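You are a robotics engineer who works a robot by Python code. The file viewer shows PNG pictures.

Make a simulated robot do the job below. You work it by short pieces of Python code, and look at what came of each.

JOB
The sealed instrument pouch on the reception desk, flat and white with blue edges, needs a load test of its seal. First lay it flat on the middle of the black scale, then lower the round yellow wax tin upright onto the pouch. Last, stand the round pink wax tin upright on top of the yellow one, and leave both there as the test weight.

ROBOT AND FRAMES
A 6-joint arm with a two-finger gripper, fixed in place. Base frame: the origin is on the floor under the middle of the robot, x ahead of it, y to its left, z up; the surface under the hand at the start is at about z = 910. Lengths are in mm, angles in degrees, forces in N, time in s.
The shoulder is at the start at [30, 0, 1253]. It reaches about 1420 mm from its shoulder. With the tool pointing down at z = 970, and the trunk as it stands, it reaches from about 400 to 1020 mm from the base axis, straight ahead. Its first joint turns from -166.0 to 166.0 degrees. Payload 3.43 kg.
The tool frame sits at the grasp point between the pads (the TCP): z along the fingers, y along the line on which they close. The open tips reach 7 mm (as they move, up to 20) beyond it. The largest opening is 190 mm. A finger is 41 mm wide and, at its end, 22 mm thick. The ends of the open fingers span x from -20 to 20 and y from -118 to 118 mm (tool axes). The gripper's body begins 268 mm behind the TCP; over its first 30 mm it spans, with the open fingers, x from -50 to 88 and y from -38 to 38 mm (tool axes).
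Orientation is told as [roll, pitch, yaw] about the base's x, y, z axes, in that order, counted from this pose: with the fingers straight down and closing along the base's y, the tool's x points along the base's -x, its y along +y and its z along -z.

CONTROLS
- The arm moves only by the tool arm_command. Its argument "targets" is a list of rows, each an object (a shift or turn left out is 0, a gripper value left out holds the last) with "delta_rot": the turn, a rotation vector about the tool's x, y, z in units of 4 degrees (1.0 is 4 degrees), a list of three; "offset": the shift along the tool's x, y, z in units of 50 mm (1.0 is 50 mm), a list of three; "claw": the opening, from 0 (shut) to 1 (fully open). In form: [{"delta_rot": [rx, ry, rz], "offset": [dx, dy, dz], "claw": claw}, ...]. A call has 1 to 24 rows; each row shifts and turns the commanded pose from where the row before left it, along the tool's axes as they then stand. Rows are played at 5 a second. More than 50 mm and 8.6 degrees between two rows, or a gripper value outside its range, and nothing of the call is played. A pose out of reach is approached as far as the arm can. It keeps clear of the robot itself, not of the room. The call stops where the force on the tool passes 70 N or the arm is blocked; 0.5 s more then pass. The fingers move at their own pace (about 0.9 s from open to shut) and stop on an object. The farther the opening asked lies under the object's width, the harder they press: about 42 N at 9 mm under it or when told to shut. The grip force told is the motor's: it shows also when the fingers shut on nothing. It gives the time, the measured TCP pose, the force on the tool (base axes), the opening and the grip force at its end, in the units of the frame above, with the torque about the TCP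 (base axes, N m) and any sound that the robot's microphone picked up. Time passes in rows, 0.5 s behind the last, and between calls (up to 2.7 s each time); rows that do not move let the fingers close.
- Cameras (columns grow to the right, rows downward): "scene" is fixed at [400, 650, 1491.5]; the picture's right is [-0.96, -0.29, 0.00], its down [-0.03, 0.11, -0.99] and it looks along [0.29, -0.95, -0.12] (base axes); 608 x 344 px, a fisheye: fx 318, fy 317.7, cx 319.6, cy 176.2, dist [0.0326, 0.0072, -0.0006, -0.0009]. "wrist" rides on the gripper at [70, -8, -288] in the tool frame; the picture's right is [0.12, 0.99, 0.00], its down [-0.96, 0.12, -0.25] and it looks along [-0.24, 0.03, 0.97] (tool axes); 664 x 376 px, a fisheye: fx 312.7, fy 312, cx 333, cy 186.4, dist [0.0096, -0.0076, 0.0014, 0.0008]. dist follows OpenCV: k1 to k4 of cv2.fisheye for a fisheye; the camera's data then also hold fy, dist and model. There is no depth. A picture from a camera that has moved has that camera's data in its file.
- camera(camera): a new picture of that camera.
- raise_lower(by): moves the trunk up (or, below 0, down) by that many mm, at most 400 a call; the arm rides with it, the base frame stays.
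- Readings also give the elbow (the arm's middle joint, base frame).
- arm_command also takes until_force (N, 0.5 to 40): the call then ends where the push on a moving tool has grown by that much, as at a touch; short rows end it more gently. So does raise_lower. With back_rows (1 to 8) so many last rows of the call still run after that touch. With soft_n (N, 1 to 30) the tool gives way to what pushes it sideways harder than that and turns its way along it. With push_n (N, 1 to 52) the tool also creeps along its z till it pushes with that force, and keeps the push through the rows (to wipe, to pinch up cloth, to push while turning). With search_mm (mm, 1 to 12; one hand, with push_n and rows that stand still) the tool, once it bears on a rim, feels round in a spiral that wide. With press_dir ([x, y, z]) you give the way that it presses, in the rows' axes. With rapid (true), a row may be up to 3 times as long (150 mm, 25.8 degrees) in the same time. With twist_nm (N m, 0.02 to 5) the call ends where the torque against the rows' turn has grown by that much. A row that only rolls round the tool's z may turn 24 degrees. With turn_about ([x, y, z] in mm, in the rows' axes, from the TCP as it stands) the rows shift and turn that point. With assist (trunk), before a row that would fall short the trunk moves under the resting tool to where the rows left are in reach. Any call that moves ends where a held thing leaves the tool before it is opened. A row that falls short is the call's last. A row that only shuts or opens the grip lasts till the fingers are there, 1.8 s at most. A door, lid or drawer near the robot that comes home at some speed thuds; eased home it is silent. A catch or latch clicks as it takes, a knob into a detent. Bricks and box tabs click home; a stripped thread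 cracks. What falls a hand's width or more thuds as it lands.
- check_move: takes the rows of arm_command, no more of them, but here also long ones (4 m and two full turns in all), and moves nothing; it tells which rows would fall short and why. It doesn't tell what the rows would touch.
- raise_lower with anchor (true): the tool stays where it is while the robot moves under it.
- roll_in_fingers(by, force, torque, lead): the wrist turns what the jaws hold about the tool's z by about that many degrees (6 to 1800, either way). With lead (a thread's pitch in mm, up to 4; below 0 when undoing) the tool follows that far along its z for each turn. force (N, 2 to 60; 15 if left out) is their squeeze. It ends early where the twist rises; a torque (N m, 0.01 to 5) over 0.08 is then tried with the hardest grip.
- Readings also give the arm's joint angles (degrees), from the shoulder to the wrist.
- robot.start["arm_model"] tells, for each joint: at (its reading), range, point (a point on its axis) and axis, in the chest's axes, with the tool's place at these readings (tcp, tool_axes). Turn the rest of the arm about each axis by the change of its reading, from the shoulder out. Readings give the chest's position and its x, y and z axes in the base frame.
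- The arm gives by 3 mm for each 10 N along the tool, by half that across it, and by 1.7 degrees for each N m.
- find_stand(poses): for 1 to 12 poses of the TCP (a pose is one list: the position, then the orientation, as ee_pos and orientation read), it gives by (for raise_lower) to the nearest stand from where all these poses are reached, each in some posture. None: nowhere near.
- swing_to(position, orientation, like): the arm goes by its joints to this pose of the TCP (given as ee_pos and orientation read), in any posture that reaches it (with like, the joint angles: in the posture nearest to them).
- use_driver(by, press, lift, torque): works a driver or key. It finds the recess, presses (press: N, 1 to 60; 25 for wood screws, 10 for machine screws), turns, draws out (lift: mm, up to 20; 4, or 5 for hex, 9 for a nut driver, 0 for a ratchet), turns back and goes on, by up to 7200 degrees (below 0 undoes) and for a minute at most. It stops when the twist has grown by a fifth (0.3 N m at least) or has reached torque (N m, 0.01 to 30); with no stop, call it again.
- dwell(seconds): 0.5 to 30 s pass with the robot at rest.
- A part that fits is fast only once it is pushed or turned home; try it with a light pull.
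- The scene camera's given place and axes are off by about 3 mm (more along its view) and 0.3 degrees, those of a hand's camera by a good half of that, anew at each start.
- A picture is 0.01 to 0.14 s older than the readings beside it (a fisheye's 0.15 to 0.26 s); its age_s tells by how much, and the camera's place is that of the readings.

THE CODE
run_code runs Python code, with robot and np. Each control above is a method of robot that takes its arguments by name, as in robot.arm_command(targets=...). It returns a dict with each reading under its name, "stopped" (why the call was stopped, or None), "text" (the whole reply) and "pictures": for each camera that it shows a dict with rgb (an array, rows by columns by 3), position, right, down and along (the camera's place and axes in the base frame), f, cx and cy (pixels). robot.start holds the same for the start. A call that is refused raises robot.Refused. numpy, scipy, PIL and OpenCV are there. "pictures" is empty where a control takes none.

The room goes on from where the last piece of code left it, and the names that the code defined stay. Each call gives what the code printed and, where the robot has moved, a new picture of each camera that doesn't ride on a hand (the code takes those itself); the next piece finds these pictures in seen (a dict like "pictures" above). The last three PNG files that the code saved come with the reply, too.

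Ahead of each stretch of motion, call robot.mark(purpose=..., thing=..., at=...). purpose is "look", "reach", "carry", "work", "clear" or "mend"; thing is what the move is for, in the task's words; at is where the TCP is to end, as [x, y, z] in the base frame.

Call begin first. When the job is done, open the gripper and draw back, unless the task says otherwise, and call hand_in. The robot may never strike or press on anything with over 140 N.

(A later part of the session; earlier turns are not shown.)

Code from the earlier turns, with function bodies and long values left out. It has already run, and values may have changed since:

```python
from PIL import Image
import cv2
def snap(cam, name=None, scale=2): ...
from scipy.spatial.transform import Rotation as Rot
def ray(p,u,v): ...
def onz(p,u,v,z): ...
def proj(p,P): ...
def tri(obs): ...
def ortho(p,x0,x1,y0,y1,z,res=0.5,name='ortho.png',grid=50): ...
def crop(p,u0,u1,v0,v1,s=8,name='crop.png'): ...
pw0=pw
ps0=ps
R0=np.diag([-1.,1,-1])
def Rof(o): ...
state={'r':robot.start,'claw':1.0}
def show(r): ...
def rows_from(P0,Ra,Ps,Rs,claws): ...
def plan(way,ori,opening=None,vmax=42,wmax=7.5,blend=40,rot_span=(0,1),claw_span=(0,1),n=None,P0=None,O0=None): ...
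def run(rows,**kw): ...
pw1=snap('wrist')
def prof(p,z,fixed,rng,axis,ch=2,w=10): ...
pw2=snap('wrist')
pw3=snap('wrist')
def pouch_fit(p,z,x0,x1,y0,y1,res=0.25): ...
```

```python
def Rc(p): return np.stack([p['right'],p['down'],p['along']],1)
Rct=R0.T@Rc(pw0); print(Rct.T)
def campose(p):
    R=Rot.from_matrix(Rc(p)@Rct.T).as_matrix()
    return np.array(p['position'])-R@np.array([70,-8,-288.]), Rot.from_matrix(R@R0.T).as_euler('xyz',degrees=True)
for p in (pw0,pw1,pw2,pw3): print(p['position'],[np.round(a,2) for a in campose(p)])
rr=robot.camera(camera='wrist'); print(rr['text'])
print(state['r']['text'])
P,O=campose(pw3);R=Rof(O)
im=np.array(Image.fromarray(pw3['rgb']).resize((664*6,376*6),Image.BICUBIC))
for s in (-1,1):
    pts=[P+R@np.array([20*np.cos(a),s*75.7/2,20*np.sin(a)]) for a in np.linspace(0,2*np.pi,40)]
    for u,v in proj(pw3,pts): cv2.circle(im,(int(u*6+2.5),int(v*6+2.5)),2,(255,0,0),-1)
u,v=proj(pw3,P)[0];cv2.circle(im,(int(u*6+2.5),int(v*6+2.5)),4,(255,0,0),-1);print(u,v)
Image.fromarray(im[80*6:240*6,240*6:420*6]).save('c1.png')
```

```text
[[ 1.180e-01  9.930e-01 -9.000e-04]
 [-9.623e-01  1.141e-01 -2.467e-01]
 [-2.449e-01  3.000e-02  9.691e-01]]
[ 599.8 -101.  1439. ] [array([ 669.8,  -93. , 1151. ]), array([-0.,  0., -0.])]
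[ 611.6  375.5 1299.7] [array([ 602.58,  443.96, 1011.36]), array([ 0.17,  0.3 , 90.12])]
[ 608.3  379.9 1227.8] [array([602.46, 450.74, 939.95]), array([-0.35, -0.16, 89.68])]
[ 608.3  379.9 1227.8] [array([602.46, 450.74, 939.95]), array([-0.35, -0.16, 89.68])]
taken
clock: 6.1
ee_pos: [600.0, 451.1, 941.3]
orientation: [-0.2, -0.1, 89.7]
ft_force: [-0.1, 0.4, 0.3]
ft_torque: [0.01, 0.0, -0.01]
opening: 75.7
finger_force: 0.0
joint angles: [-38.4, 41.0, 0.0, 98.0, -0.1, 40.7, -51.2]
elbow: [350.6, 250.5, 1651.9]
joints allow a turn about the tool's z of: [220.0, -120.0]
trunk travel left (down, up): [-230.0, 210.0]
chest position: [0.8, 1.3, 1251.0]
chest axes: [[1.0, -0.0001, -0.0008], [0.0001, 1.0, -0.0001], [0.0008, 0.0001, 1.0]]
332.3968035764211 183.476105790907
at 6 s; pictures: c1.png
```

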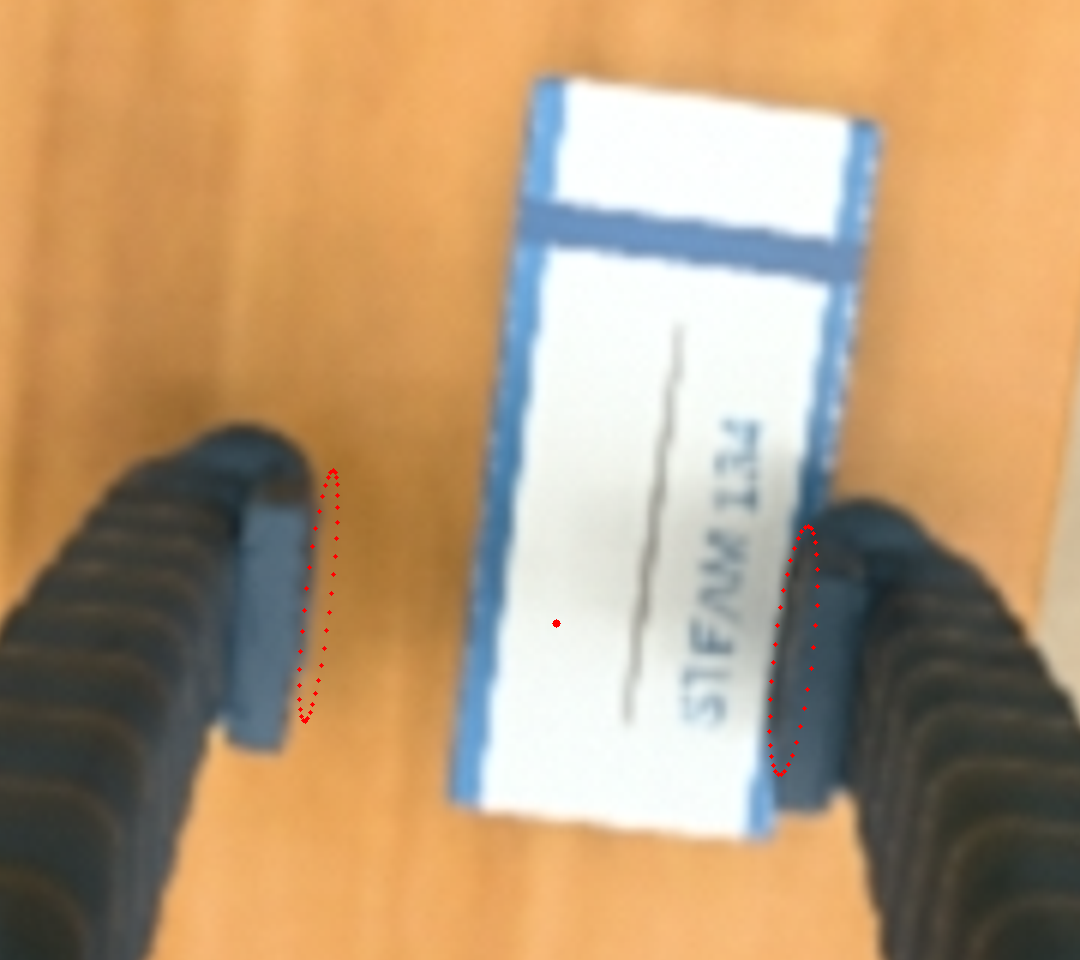

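```python
def cur():
    p=robot.camera(camera='wrist')['pictures']['wrist']
    P,O=campose(p);r=state['r']
    return (P+np.array(r['ee_pos']))/2,(O+np.array(r['orientation']))/2
P,O=cur()
robot.mark(purpose='reach',thing='sealed instrument pouch',at=[584,431,926])
r=run(plan([P+[-17.6,-19.5,-2]],[0,0,89.8],P0=P,O0=O,n=3))
pw4=snap('wrist')
ortho(pw4,520,680,240,720,910,0.35,'o1.png')
print(campose(pw4),pouch_fit(pw4,910,535,660,350,540))
```

```text
{'stopped': None, 'clock': 7.1, 'ee_pos': [582.9, 430.6, 939.9], 'orientation': [0.1, -0.2, 90.2], 'ft_force': [-0.3, 0.3, 0.5], 'ft_torque': [-0.01, 0.0, -0.02], 'opening': 75.7, 'finger_force': 0.2, 'joint angles': [-37.9, 39.4, 0.0, 102.0, 0.2, 38.5, -52.4]}
joints allow a turn about the tool's z of [220.0, -120.0]
(array([584.50861975, 430.27694403, 939.31      ]), array([ 0.09080267, -0.16029162, 90.19017308])) ((564.8411254882812, 408.1750793457031), (116.87374114990234, 59.561824798583984), 89.49296569824219)
at 7 s; pictures: scene, wrist.png, o1.png
```

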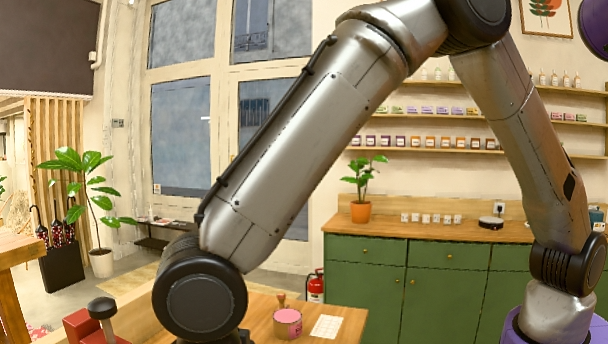

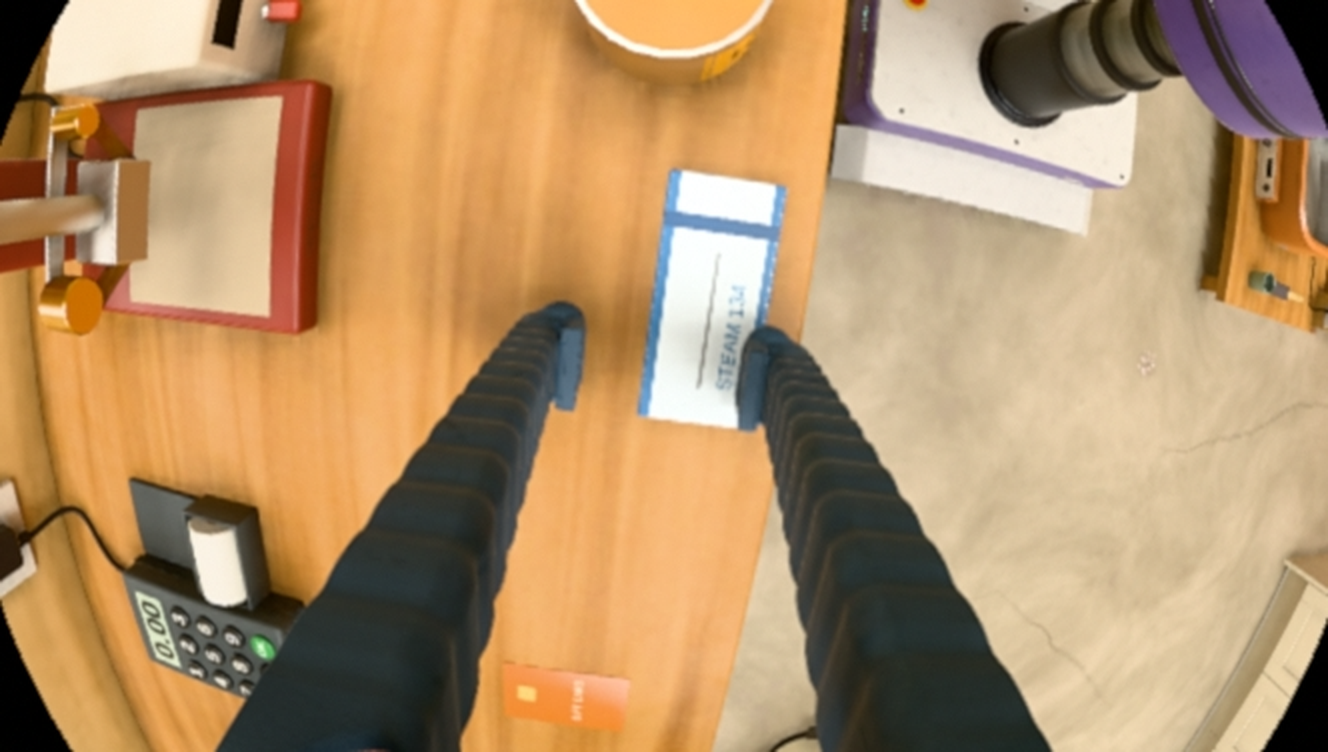

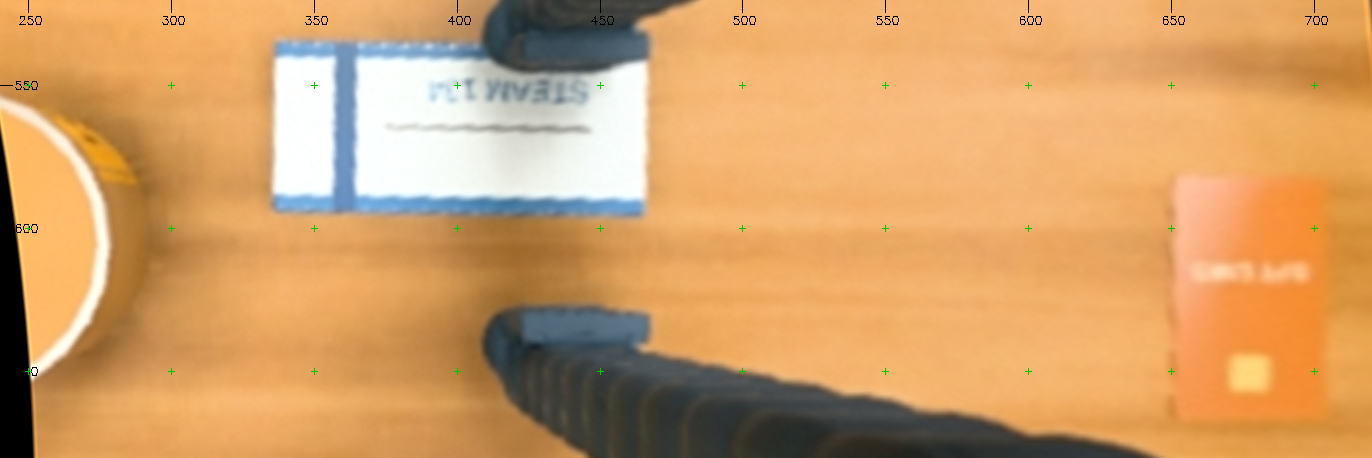

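```python
rr=robot.camera(camera='wrist');p=rr['pictures']['wrist']
print(rr['clock'],p['age_s'],pouch_fit(p,910,518,660,300,540))
r=robot.dwell(seconds=0.5);show(r);state['r']=r
pw5=snap('wrist')
ortho(pw5,490,680,240,720,910,0.35,'o1.png')
print(campose(pw5),pouch_fit(pw5,910,518,660,300,540))
```

```text
Traceback (most recent call last):
  File "code11", line 3, in <module>
    print(rr['clock'],p['age_s'],pouch_fit(p,910,518,660,300,540))
          ~~^^^^^^^^^
KeyError: 'clock'
at 7 s; pictures: none, as the robot has not moved
```

```python
rr=robot.camera(camera='wrist');p=rr['pictures']['wrist']
print(p['age_s'],pouch_fit(p,910,518,660,300,540))
r=robot.dwell(seconds=0.5);show(r)
if 'ee_pos' in r: state['r']=r
pw5=snap('wrist')
ortho(pw5,490,680,240,720,910,0.35,'o1.png')
print(campose(pw5),pouch_fit(pw5,910,518,660,300,540))
```

```text
0.243 ((564.73779296875, 401.04345703125), (131.13987731933594, 59.99507141113281), 89.26547241210938)
{'stopped': None, 'clock': 7.6, 'ee_pos': [582.7, 430.6, 939.8], 'orientation': [0.1, -0.1, 90.2], 'ft_force': [0.2, -0.6, 0.1], 'ft_torque': [0.0, 0.01, 0.01], 'opening': 75.7, 'finger_force': 0.0, 'joint angles': [-37.9, 39.4, 0.0, 102.0, 0.2, 38.6, -52.4]}
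mean force [0.03, -0.42, 0.39]
(array([584.33368294, 430.29335733, 939.14883754]), array([ 0.14546722, -0.10405198, 90.19108213])) ((565.1983642578125, 401.56549072265625), (131.6504669189453, 60.248497009277344), 89.29268646240234)
at 8 s; pictures: scene, wrist.png, o1.png
```

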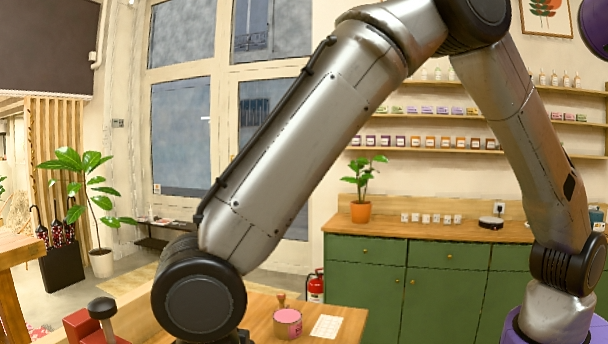

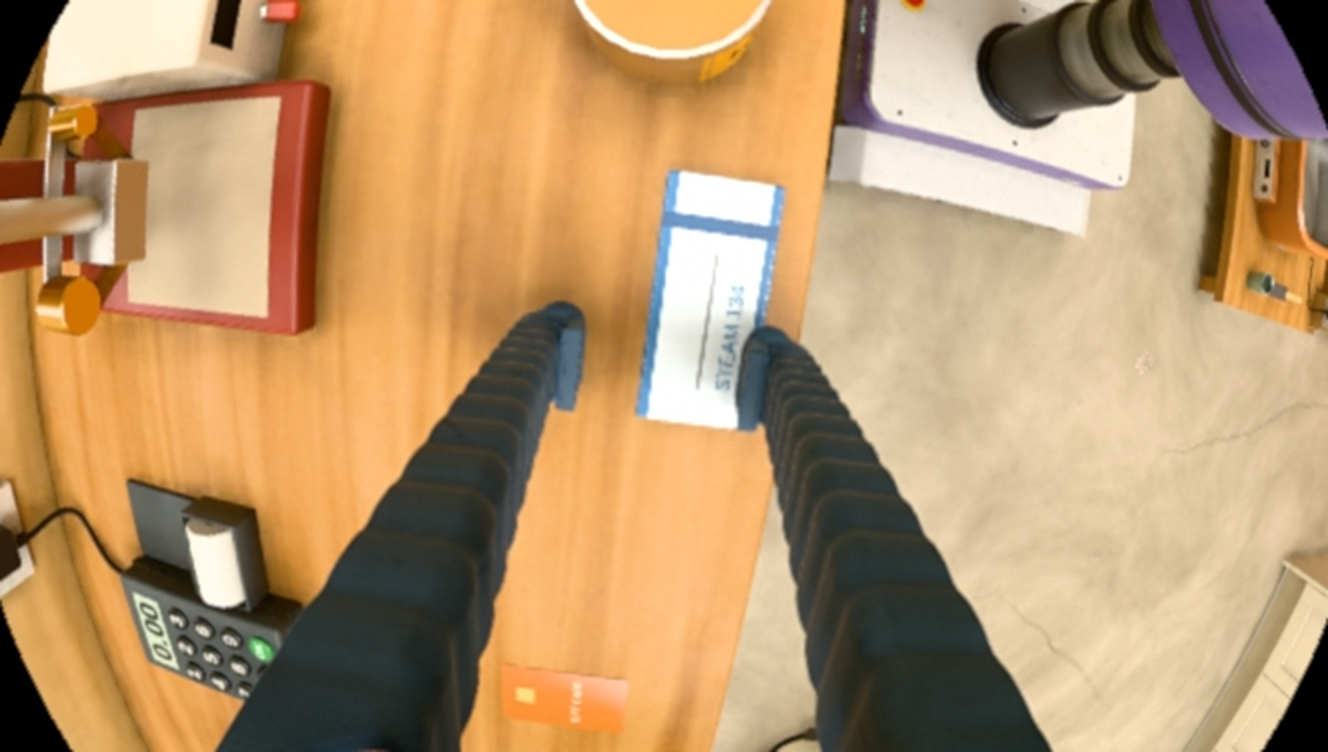

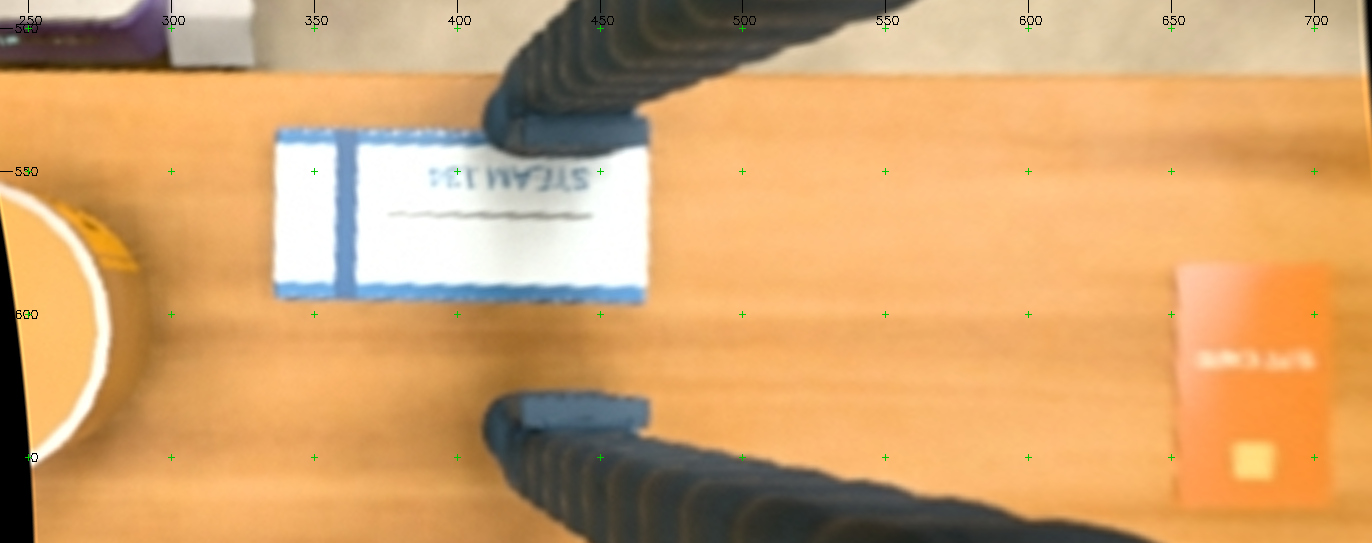

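```python
P,O=cur()
robot.mark(purpose='reach',thing='sealed instrument pouch',at=[563,403,926])
r=run(plan([P+[-6,-8,7],P+[-21.0,-27.0,0]],[0,0,89.4],P0=P,O0=O,n=4,blend=8))
pw6=snap('wrist')
ortho(pw6,490,680,200,600,910,0.35,'o1.png')
print(campose(pw6),pouch_fit(pw6,910,518,660,300,540))
```

```text
{'stopped': None, 'clock': 8.8, 'ee_pos': [561.2, 404.9, 939.3], 'orientation': [0.1, -0.3, 89.1], 'ft_force': [0.4, 0.4, -0.3], 'ft_torque': [-0.01, 0.04, 0.0], 'opening': 75.7, 'finger_force': 0.0, 'joint angles': [-37.2, 37.1, 0.0, 107.5, 0.4, 35.3, -52.3]}
joints allow a turn about the tool's z of [220.0, -120.0]
(array([563.32820057, 402.62873012, 938.46678604]), array([-5.80809782e-02, -3.83313672e-01,  8.91751292e+01])) ((564.806640625, 400.2508544921875), (131.00502014160156, 59.80801773071289), 89.23609924316406)
at 9 s; pictures: scene, wrist.png, o1.png
```

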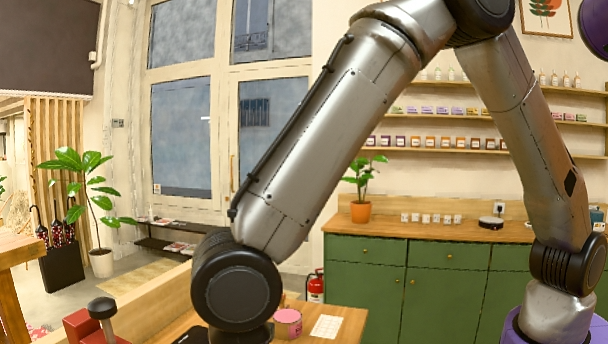

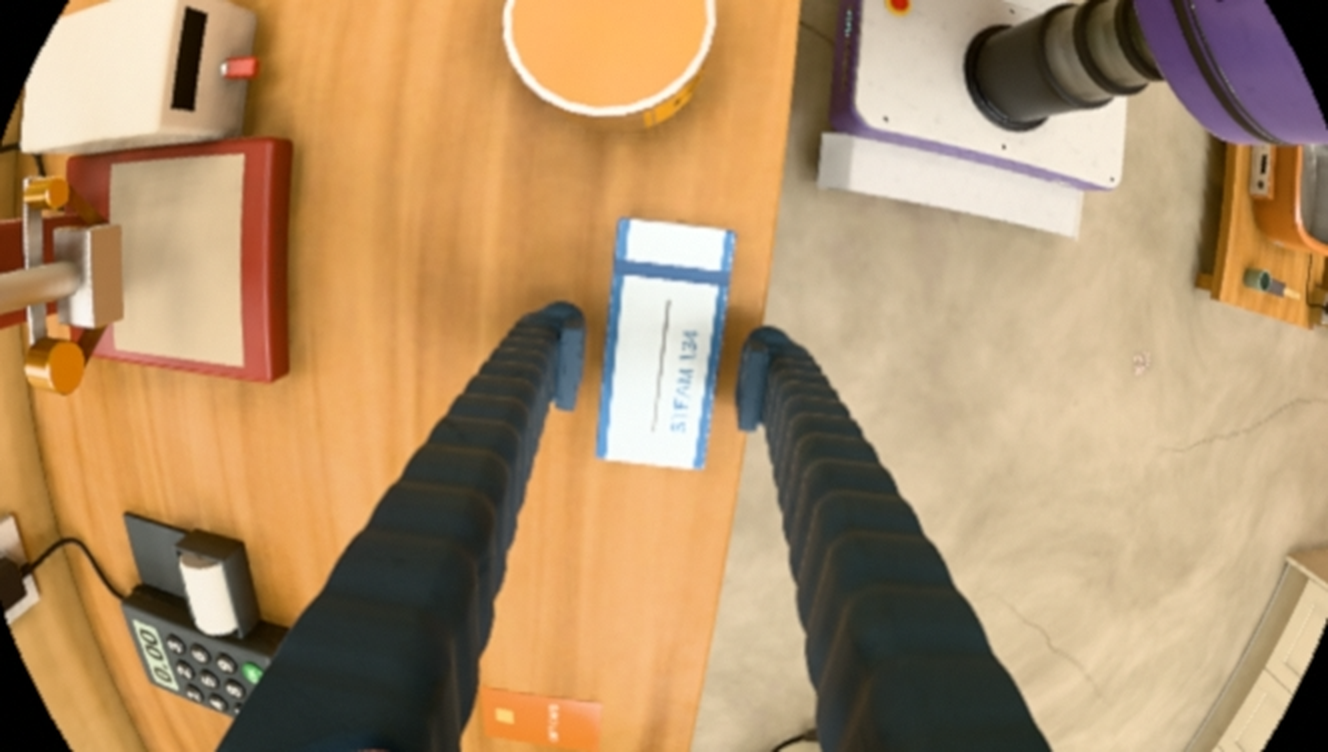

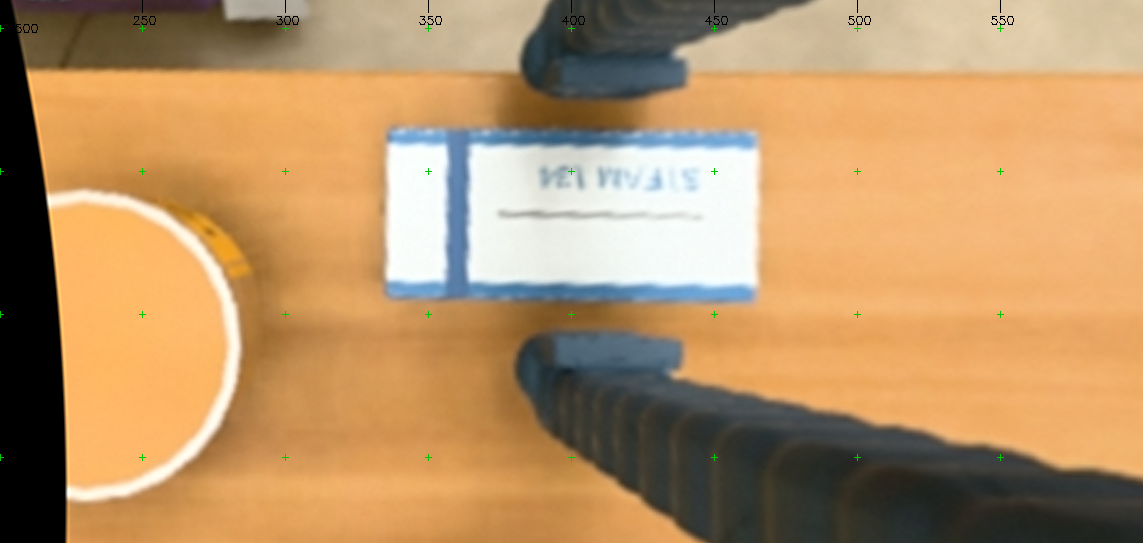

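```python
rows=[{'offset':[0,0,d/50]} for d in [3,3]+[1.5]*12]
r=run(rows,until_force=2.5)
print(r['text'])
pw7=snap('wrist')
ortho(pw7,490,680,200,600,910,0.35,'o1.png')
print(campose(pw7),pouch_fit(pw7,910,518,660,300,540))
```

```text
{'stopped': "stopped in row 8: the force on the tool changed by as much as was asked; the commanded pose now lies on the row's line, as far along as the tool got", 'clock': 10.8, 'ee_pos': [561.8, 404.5, 929.1], 'orientation': [0.1, -0.2, 89.1], 'ft_force': [0.8, 0.9, 1.6], 'ft_torque': [0.01, -0.01, 0.03], 'opening': 75.7, 'finger_force': 0.0, 'joint angles': [-37.1, 37.9, 0.0, 107.6, 0.3, 34.3, -52.2]}
joints allow a turn about the tool's z of [220.0, -120.0]
stopped in row 8 the force on the tool changed by as much as was asked; the commanded pose now lies on the row's line, as far along as the tool got
clock: 10.8
ee_pos: [561.8, 404.5, 929.1]
orientation: [0.1, -0.2, 89.1]
ft_force: [0.8, 0.9, 1.6]
ft_torque: [0.01, -0.01, 0.03]
opening: 75.7
finger_force: 0.0
joint angles: [-37.1, 37.9, 0.0, 107.6, 0.3, 34.3, -52.2]
elbow: [334.4, 232.0, 1674.0]
joints allow a turn about the tool's z of: [220.0, -120.0]
trunk travel left (down, up): [-230.0, 210.0]
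chest position: [0.7, 1.3, 1251.0]
chest axes: [[1.0, 0.0, -0.0007], [0.0, 1.0, -0.0001], [0.0007, 0.0001, 1.0]]
stopped in row 8: the force on the tool changed by as much as was asked; the commanded pose now lies on the row's line, as far along as the tool got
(array([562.21917233, 402.83598276, 928.55113208]), array([ 1.50549787e-02, -2.82806411e-01,  8.91224072e+01])) ((563.6319580078125, 401.31170654296875), (131.42518615722656, 59.76396942138672), 89.29268646240234)
at 11 s; pictures: scene, wrist.png, o1.png
```

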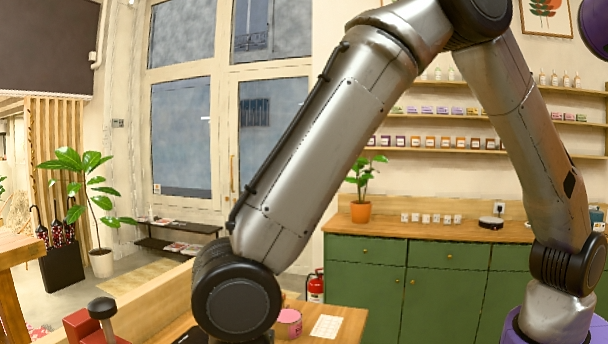

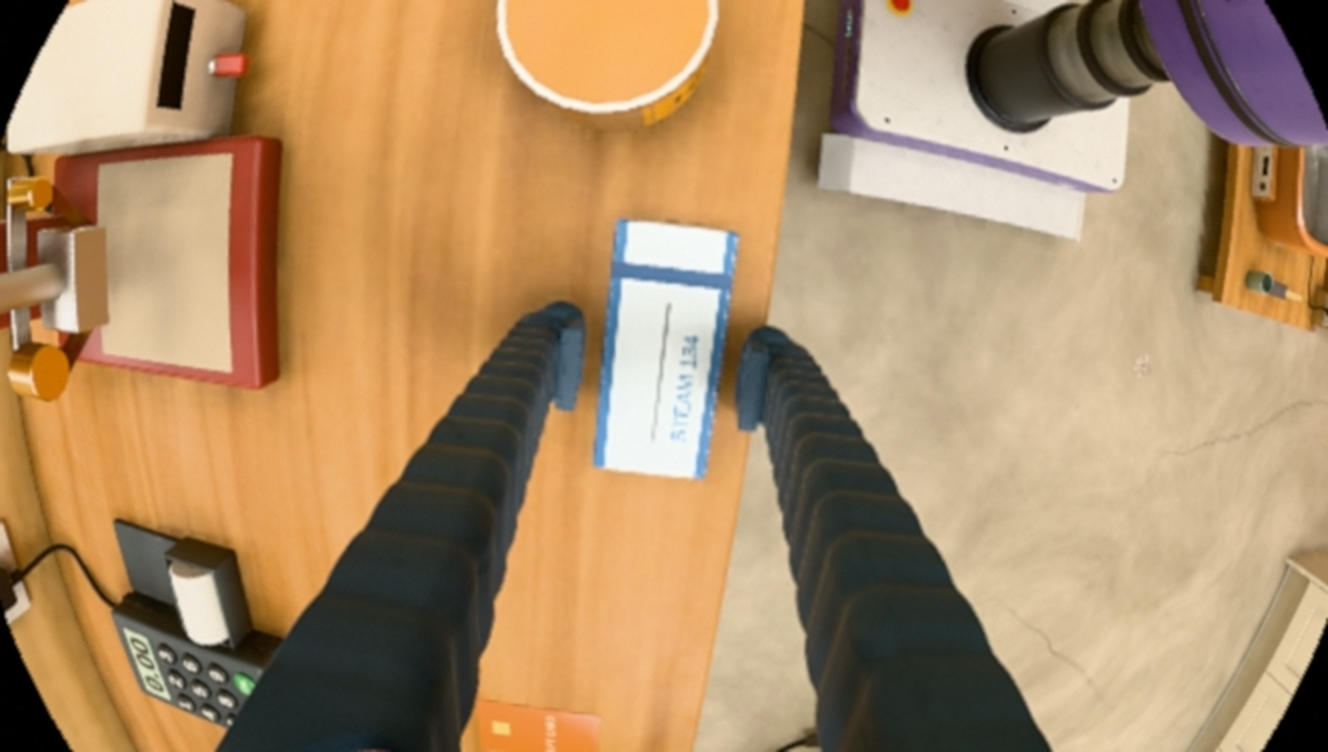

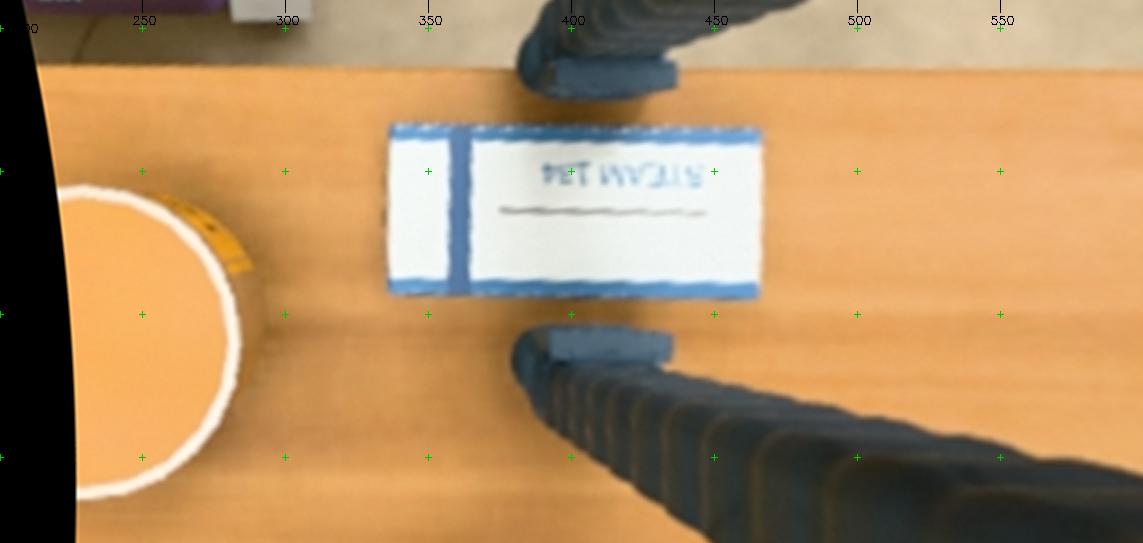

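```python
rows=[{'offset':[0,0,-0.8/50],'claw':68/190},{'claw':62/190},{'claw':57/190},{'claw':53/190},{'claw':53/190},{'claw':53/190}]
r=run(rows)
pw8=snap('wrist')
crop(pw8,250,410,100,250,6,'c1.png')
print(campose(pw8),pouch_fit(pw8,917,518,660,300,540))
```

```text
{'stopped': None, 'clock': 12.7, 'ee_pos': [561.4, 405.2, 931.3], 'orientation': [-0.3, -0.3, 89.1], 'ft_force': [-1.9, -0.1, 4.8], 'ft_torque': [-0.04, 0.01, 0.03], 'opening': 52.4, 'finger_force': 0.1, 'joint angles': [-37.3, 37.6, 0.0, 107.9, 0.0, 34.1, -51.9]}
mean force [0.07, -0.2, 2.68]
joints allow a turn about the tool's z of [220.0, -120.0]
(array([562.23349563, 403.4645864 , 931.194735  ]), array([-0.33976108, -0.35329999, 89.10209385])) ((564.3352661132812, 400.2135314941406), (128.36154174804688, 58.051570892333984), 89.28607177734375)
at 13 s; pictures: scene, wrist.png, c1.png
```

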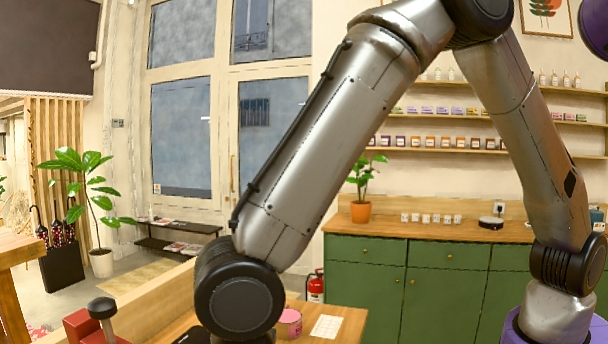

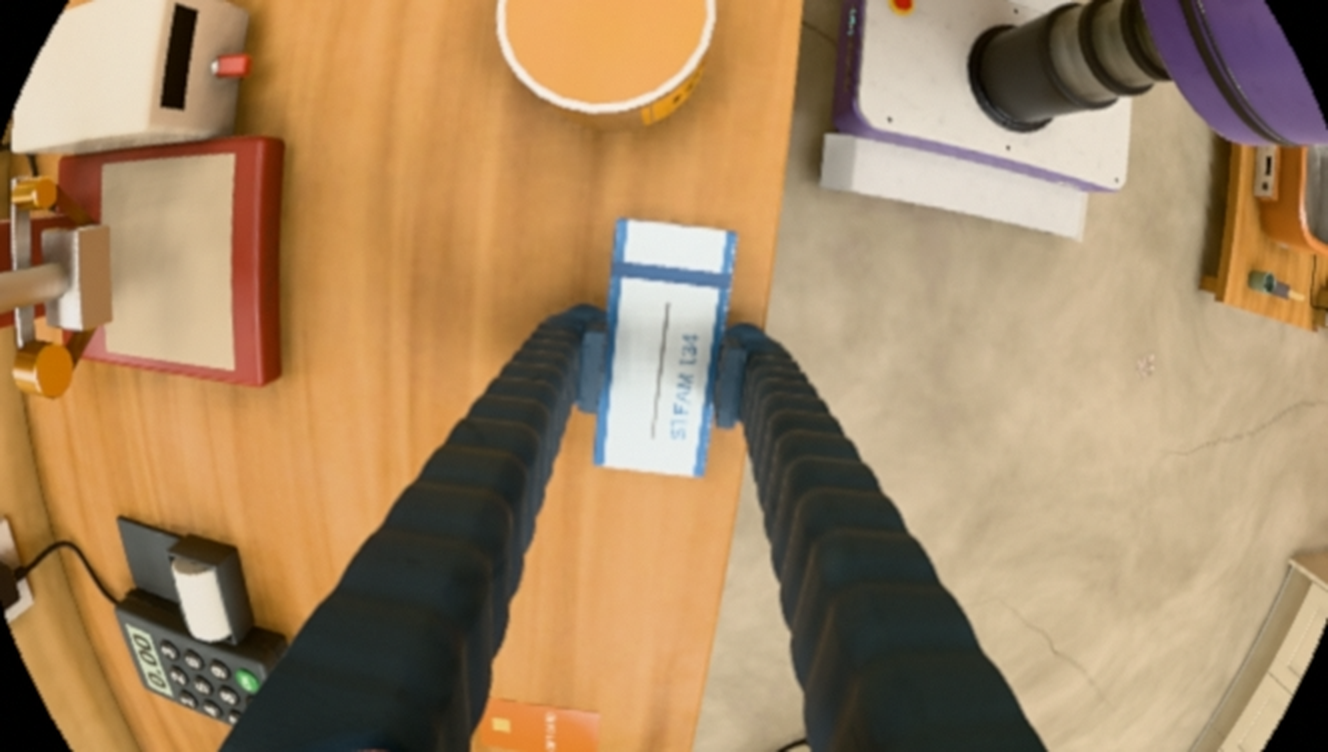

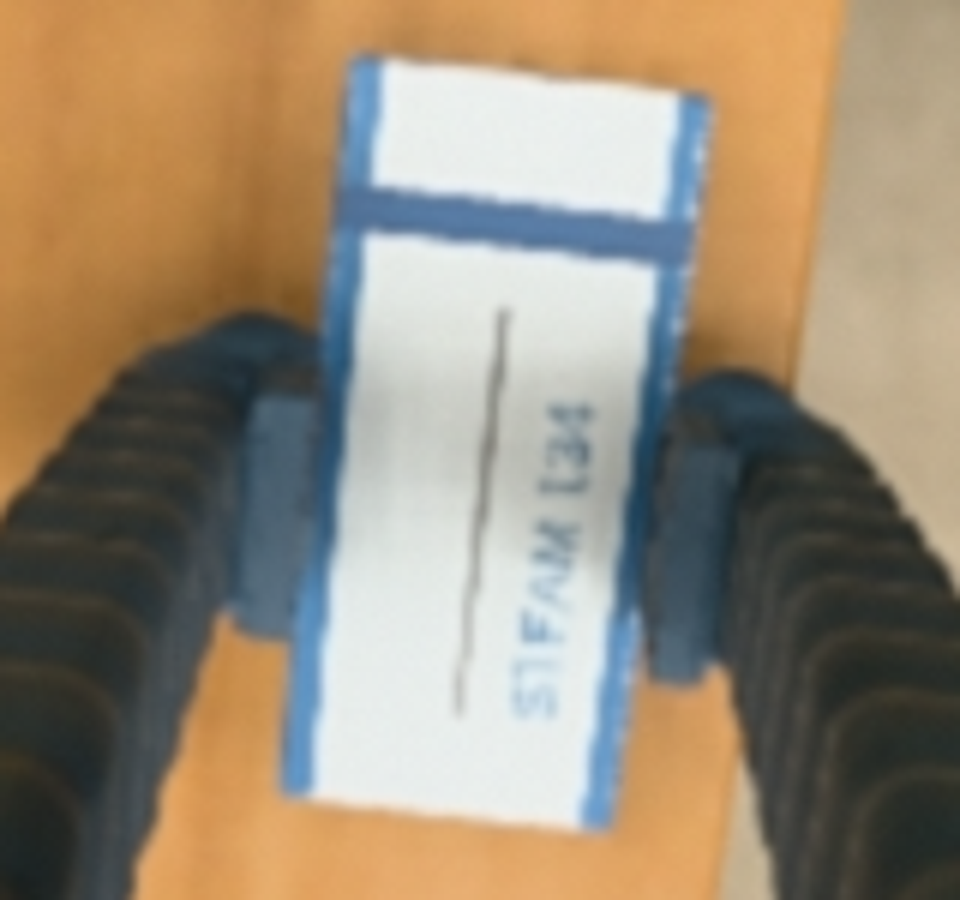

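```python
rows=[{'offset':[0,0,-0.8/50],'claw':47.5/190},{'claw':47.5/190},{'claw':47.5/190}]
r=run(rows)
pw9=snap('wrist')
crop(pw9,250,410,100,250,6,'c1.png')
print(campose(pw9),pouch_fit(pw9,917,518,660,300,540))
```

```text
{'stopped': None, 'clock': 18.3, 'ee_pos': [560.3, 405.1, 933.3], 'orientation': [-0.3, -0.3, 89.1], 'ft_force': [-0.7, 0.6, 6.5], 'ft_torque': [-0.01, 0.02, 0.0], 'opening': 47.8, 'finger_force': 0.1, 'joint angles': [-37.3, 37.5, 0.0, 107.9, 0.0, 34.2, -51.8]}
mean force [-0.47, -0.61, 5.45]
joints allow a turn about the tool's z of [220.0, -120.0]
(array([561.63515343, 404.20322085, 932.25625214]), array([-0.35423848, -0.40358074, 89.24119882])) ((563.8017578125, 400.8380126953125), (128.5763397216797, 58.51351547241211), 89.3322525024414)
at 18 s; pictures: scene, wrist.png, c1.png
```

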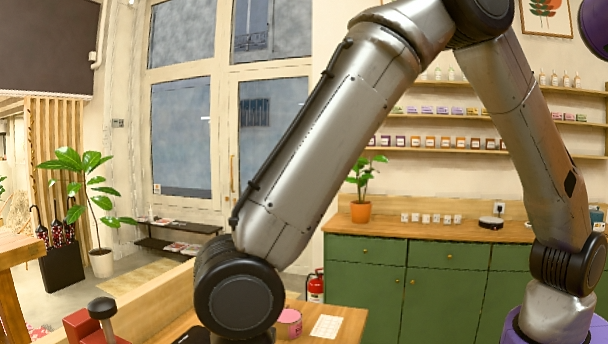

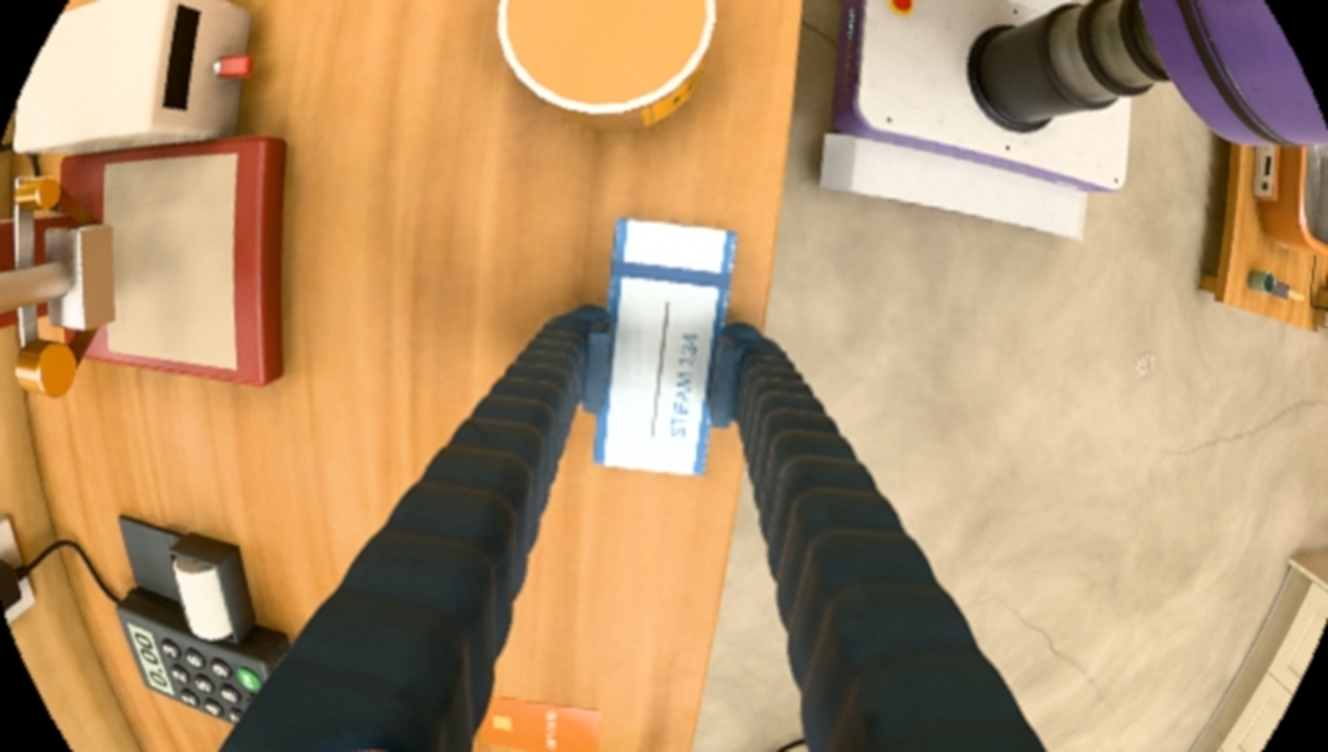

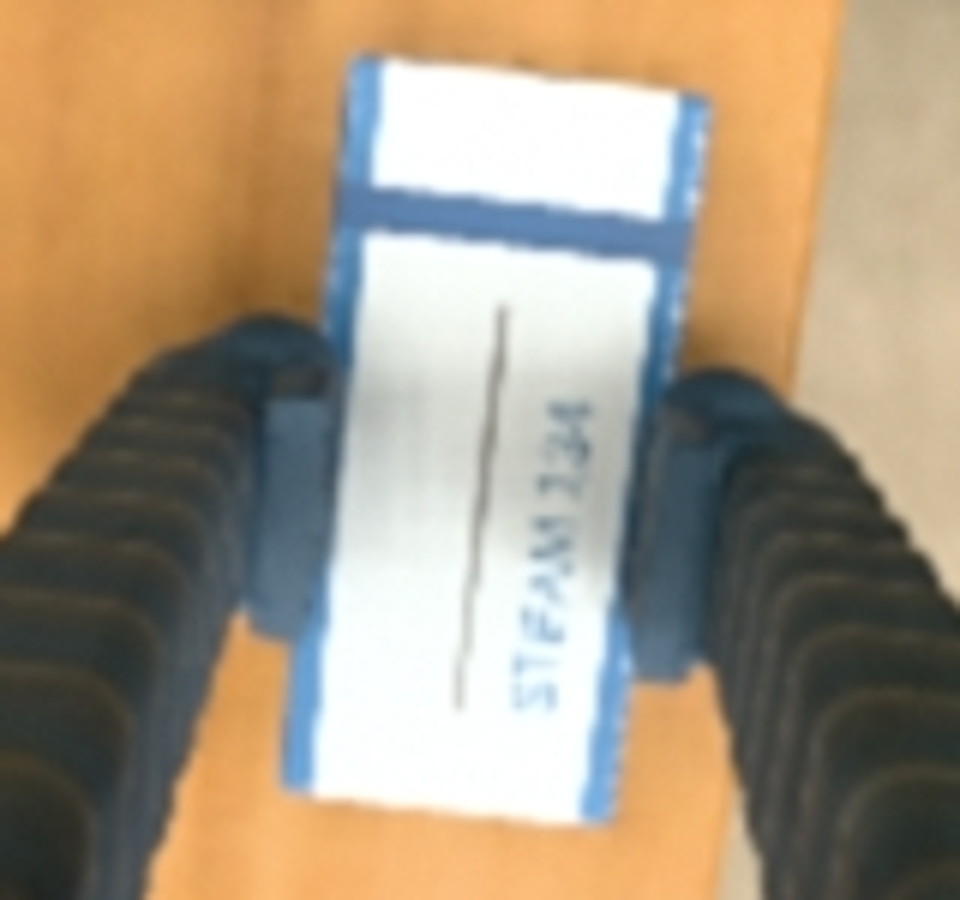

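```python
crop(ps0,265,335,220,295,14,'c1.png')
def bright(p,u0,u1,v0,v1,s,g=0.55):
    a=(255*(p['rgb'][v0:v1,u0:u1]/255.)**g).astype(np.uint8)
    return np.array(Image.fromarray(a).resize(((u1-u0)*s,(v1-v0)*s),Image.BICUBIC))
Image.fromarray(np.hstack([bright(pw0,185,245,138,218,11),bright(pw0,415,475,163,243,11)])).save('c2.png')
acc=np.mean([robot.camera(camera='wrist')['pictures']['wrist']['rgb'].astype(float) for i in range(6)],0)
pa=dict(pw9);pa['rgb']=acc.astype(np.uint8)
Image.fromarray(bright(pa,270,390,140,225,11,0.7)).save('c3.png')
```

```text
at 18 s; pictures: c1.png, c2.png, c3.png
```

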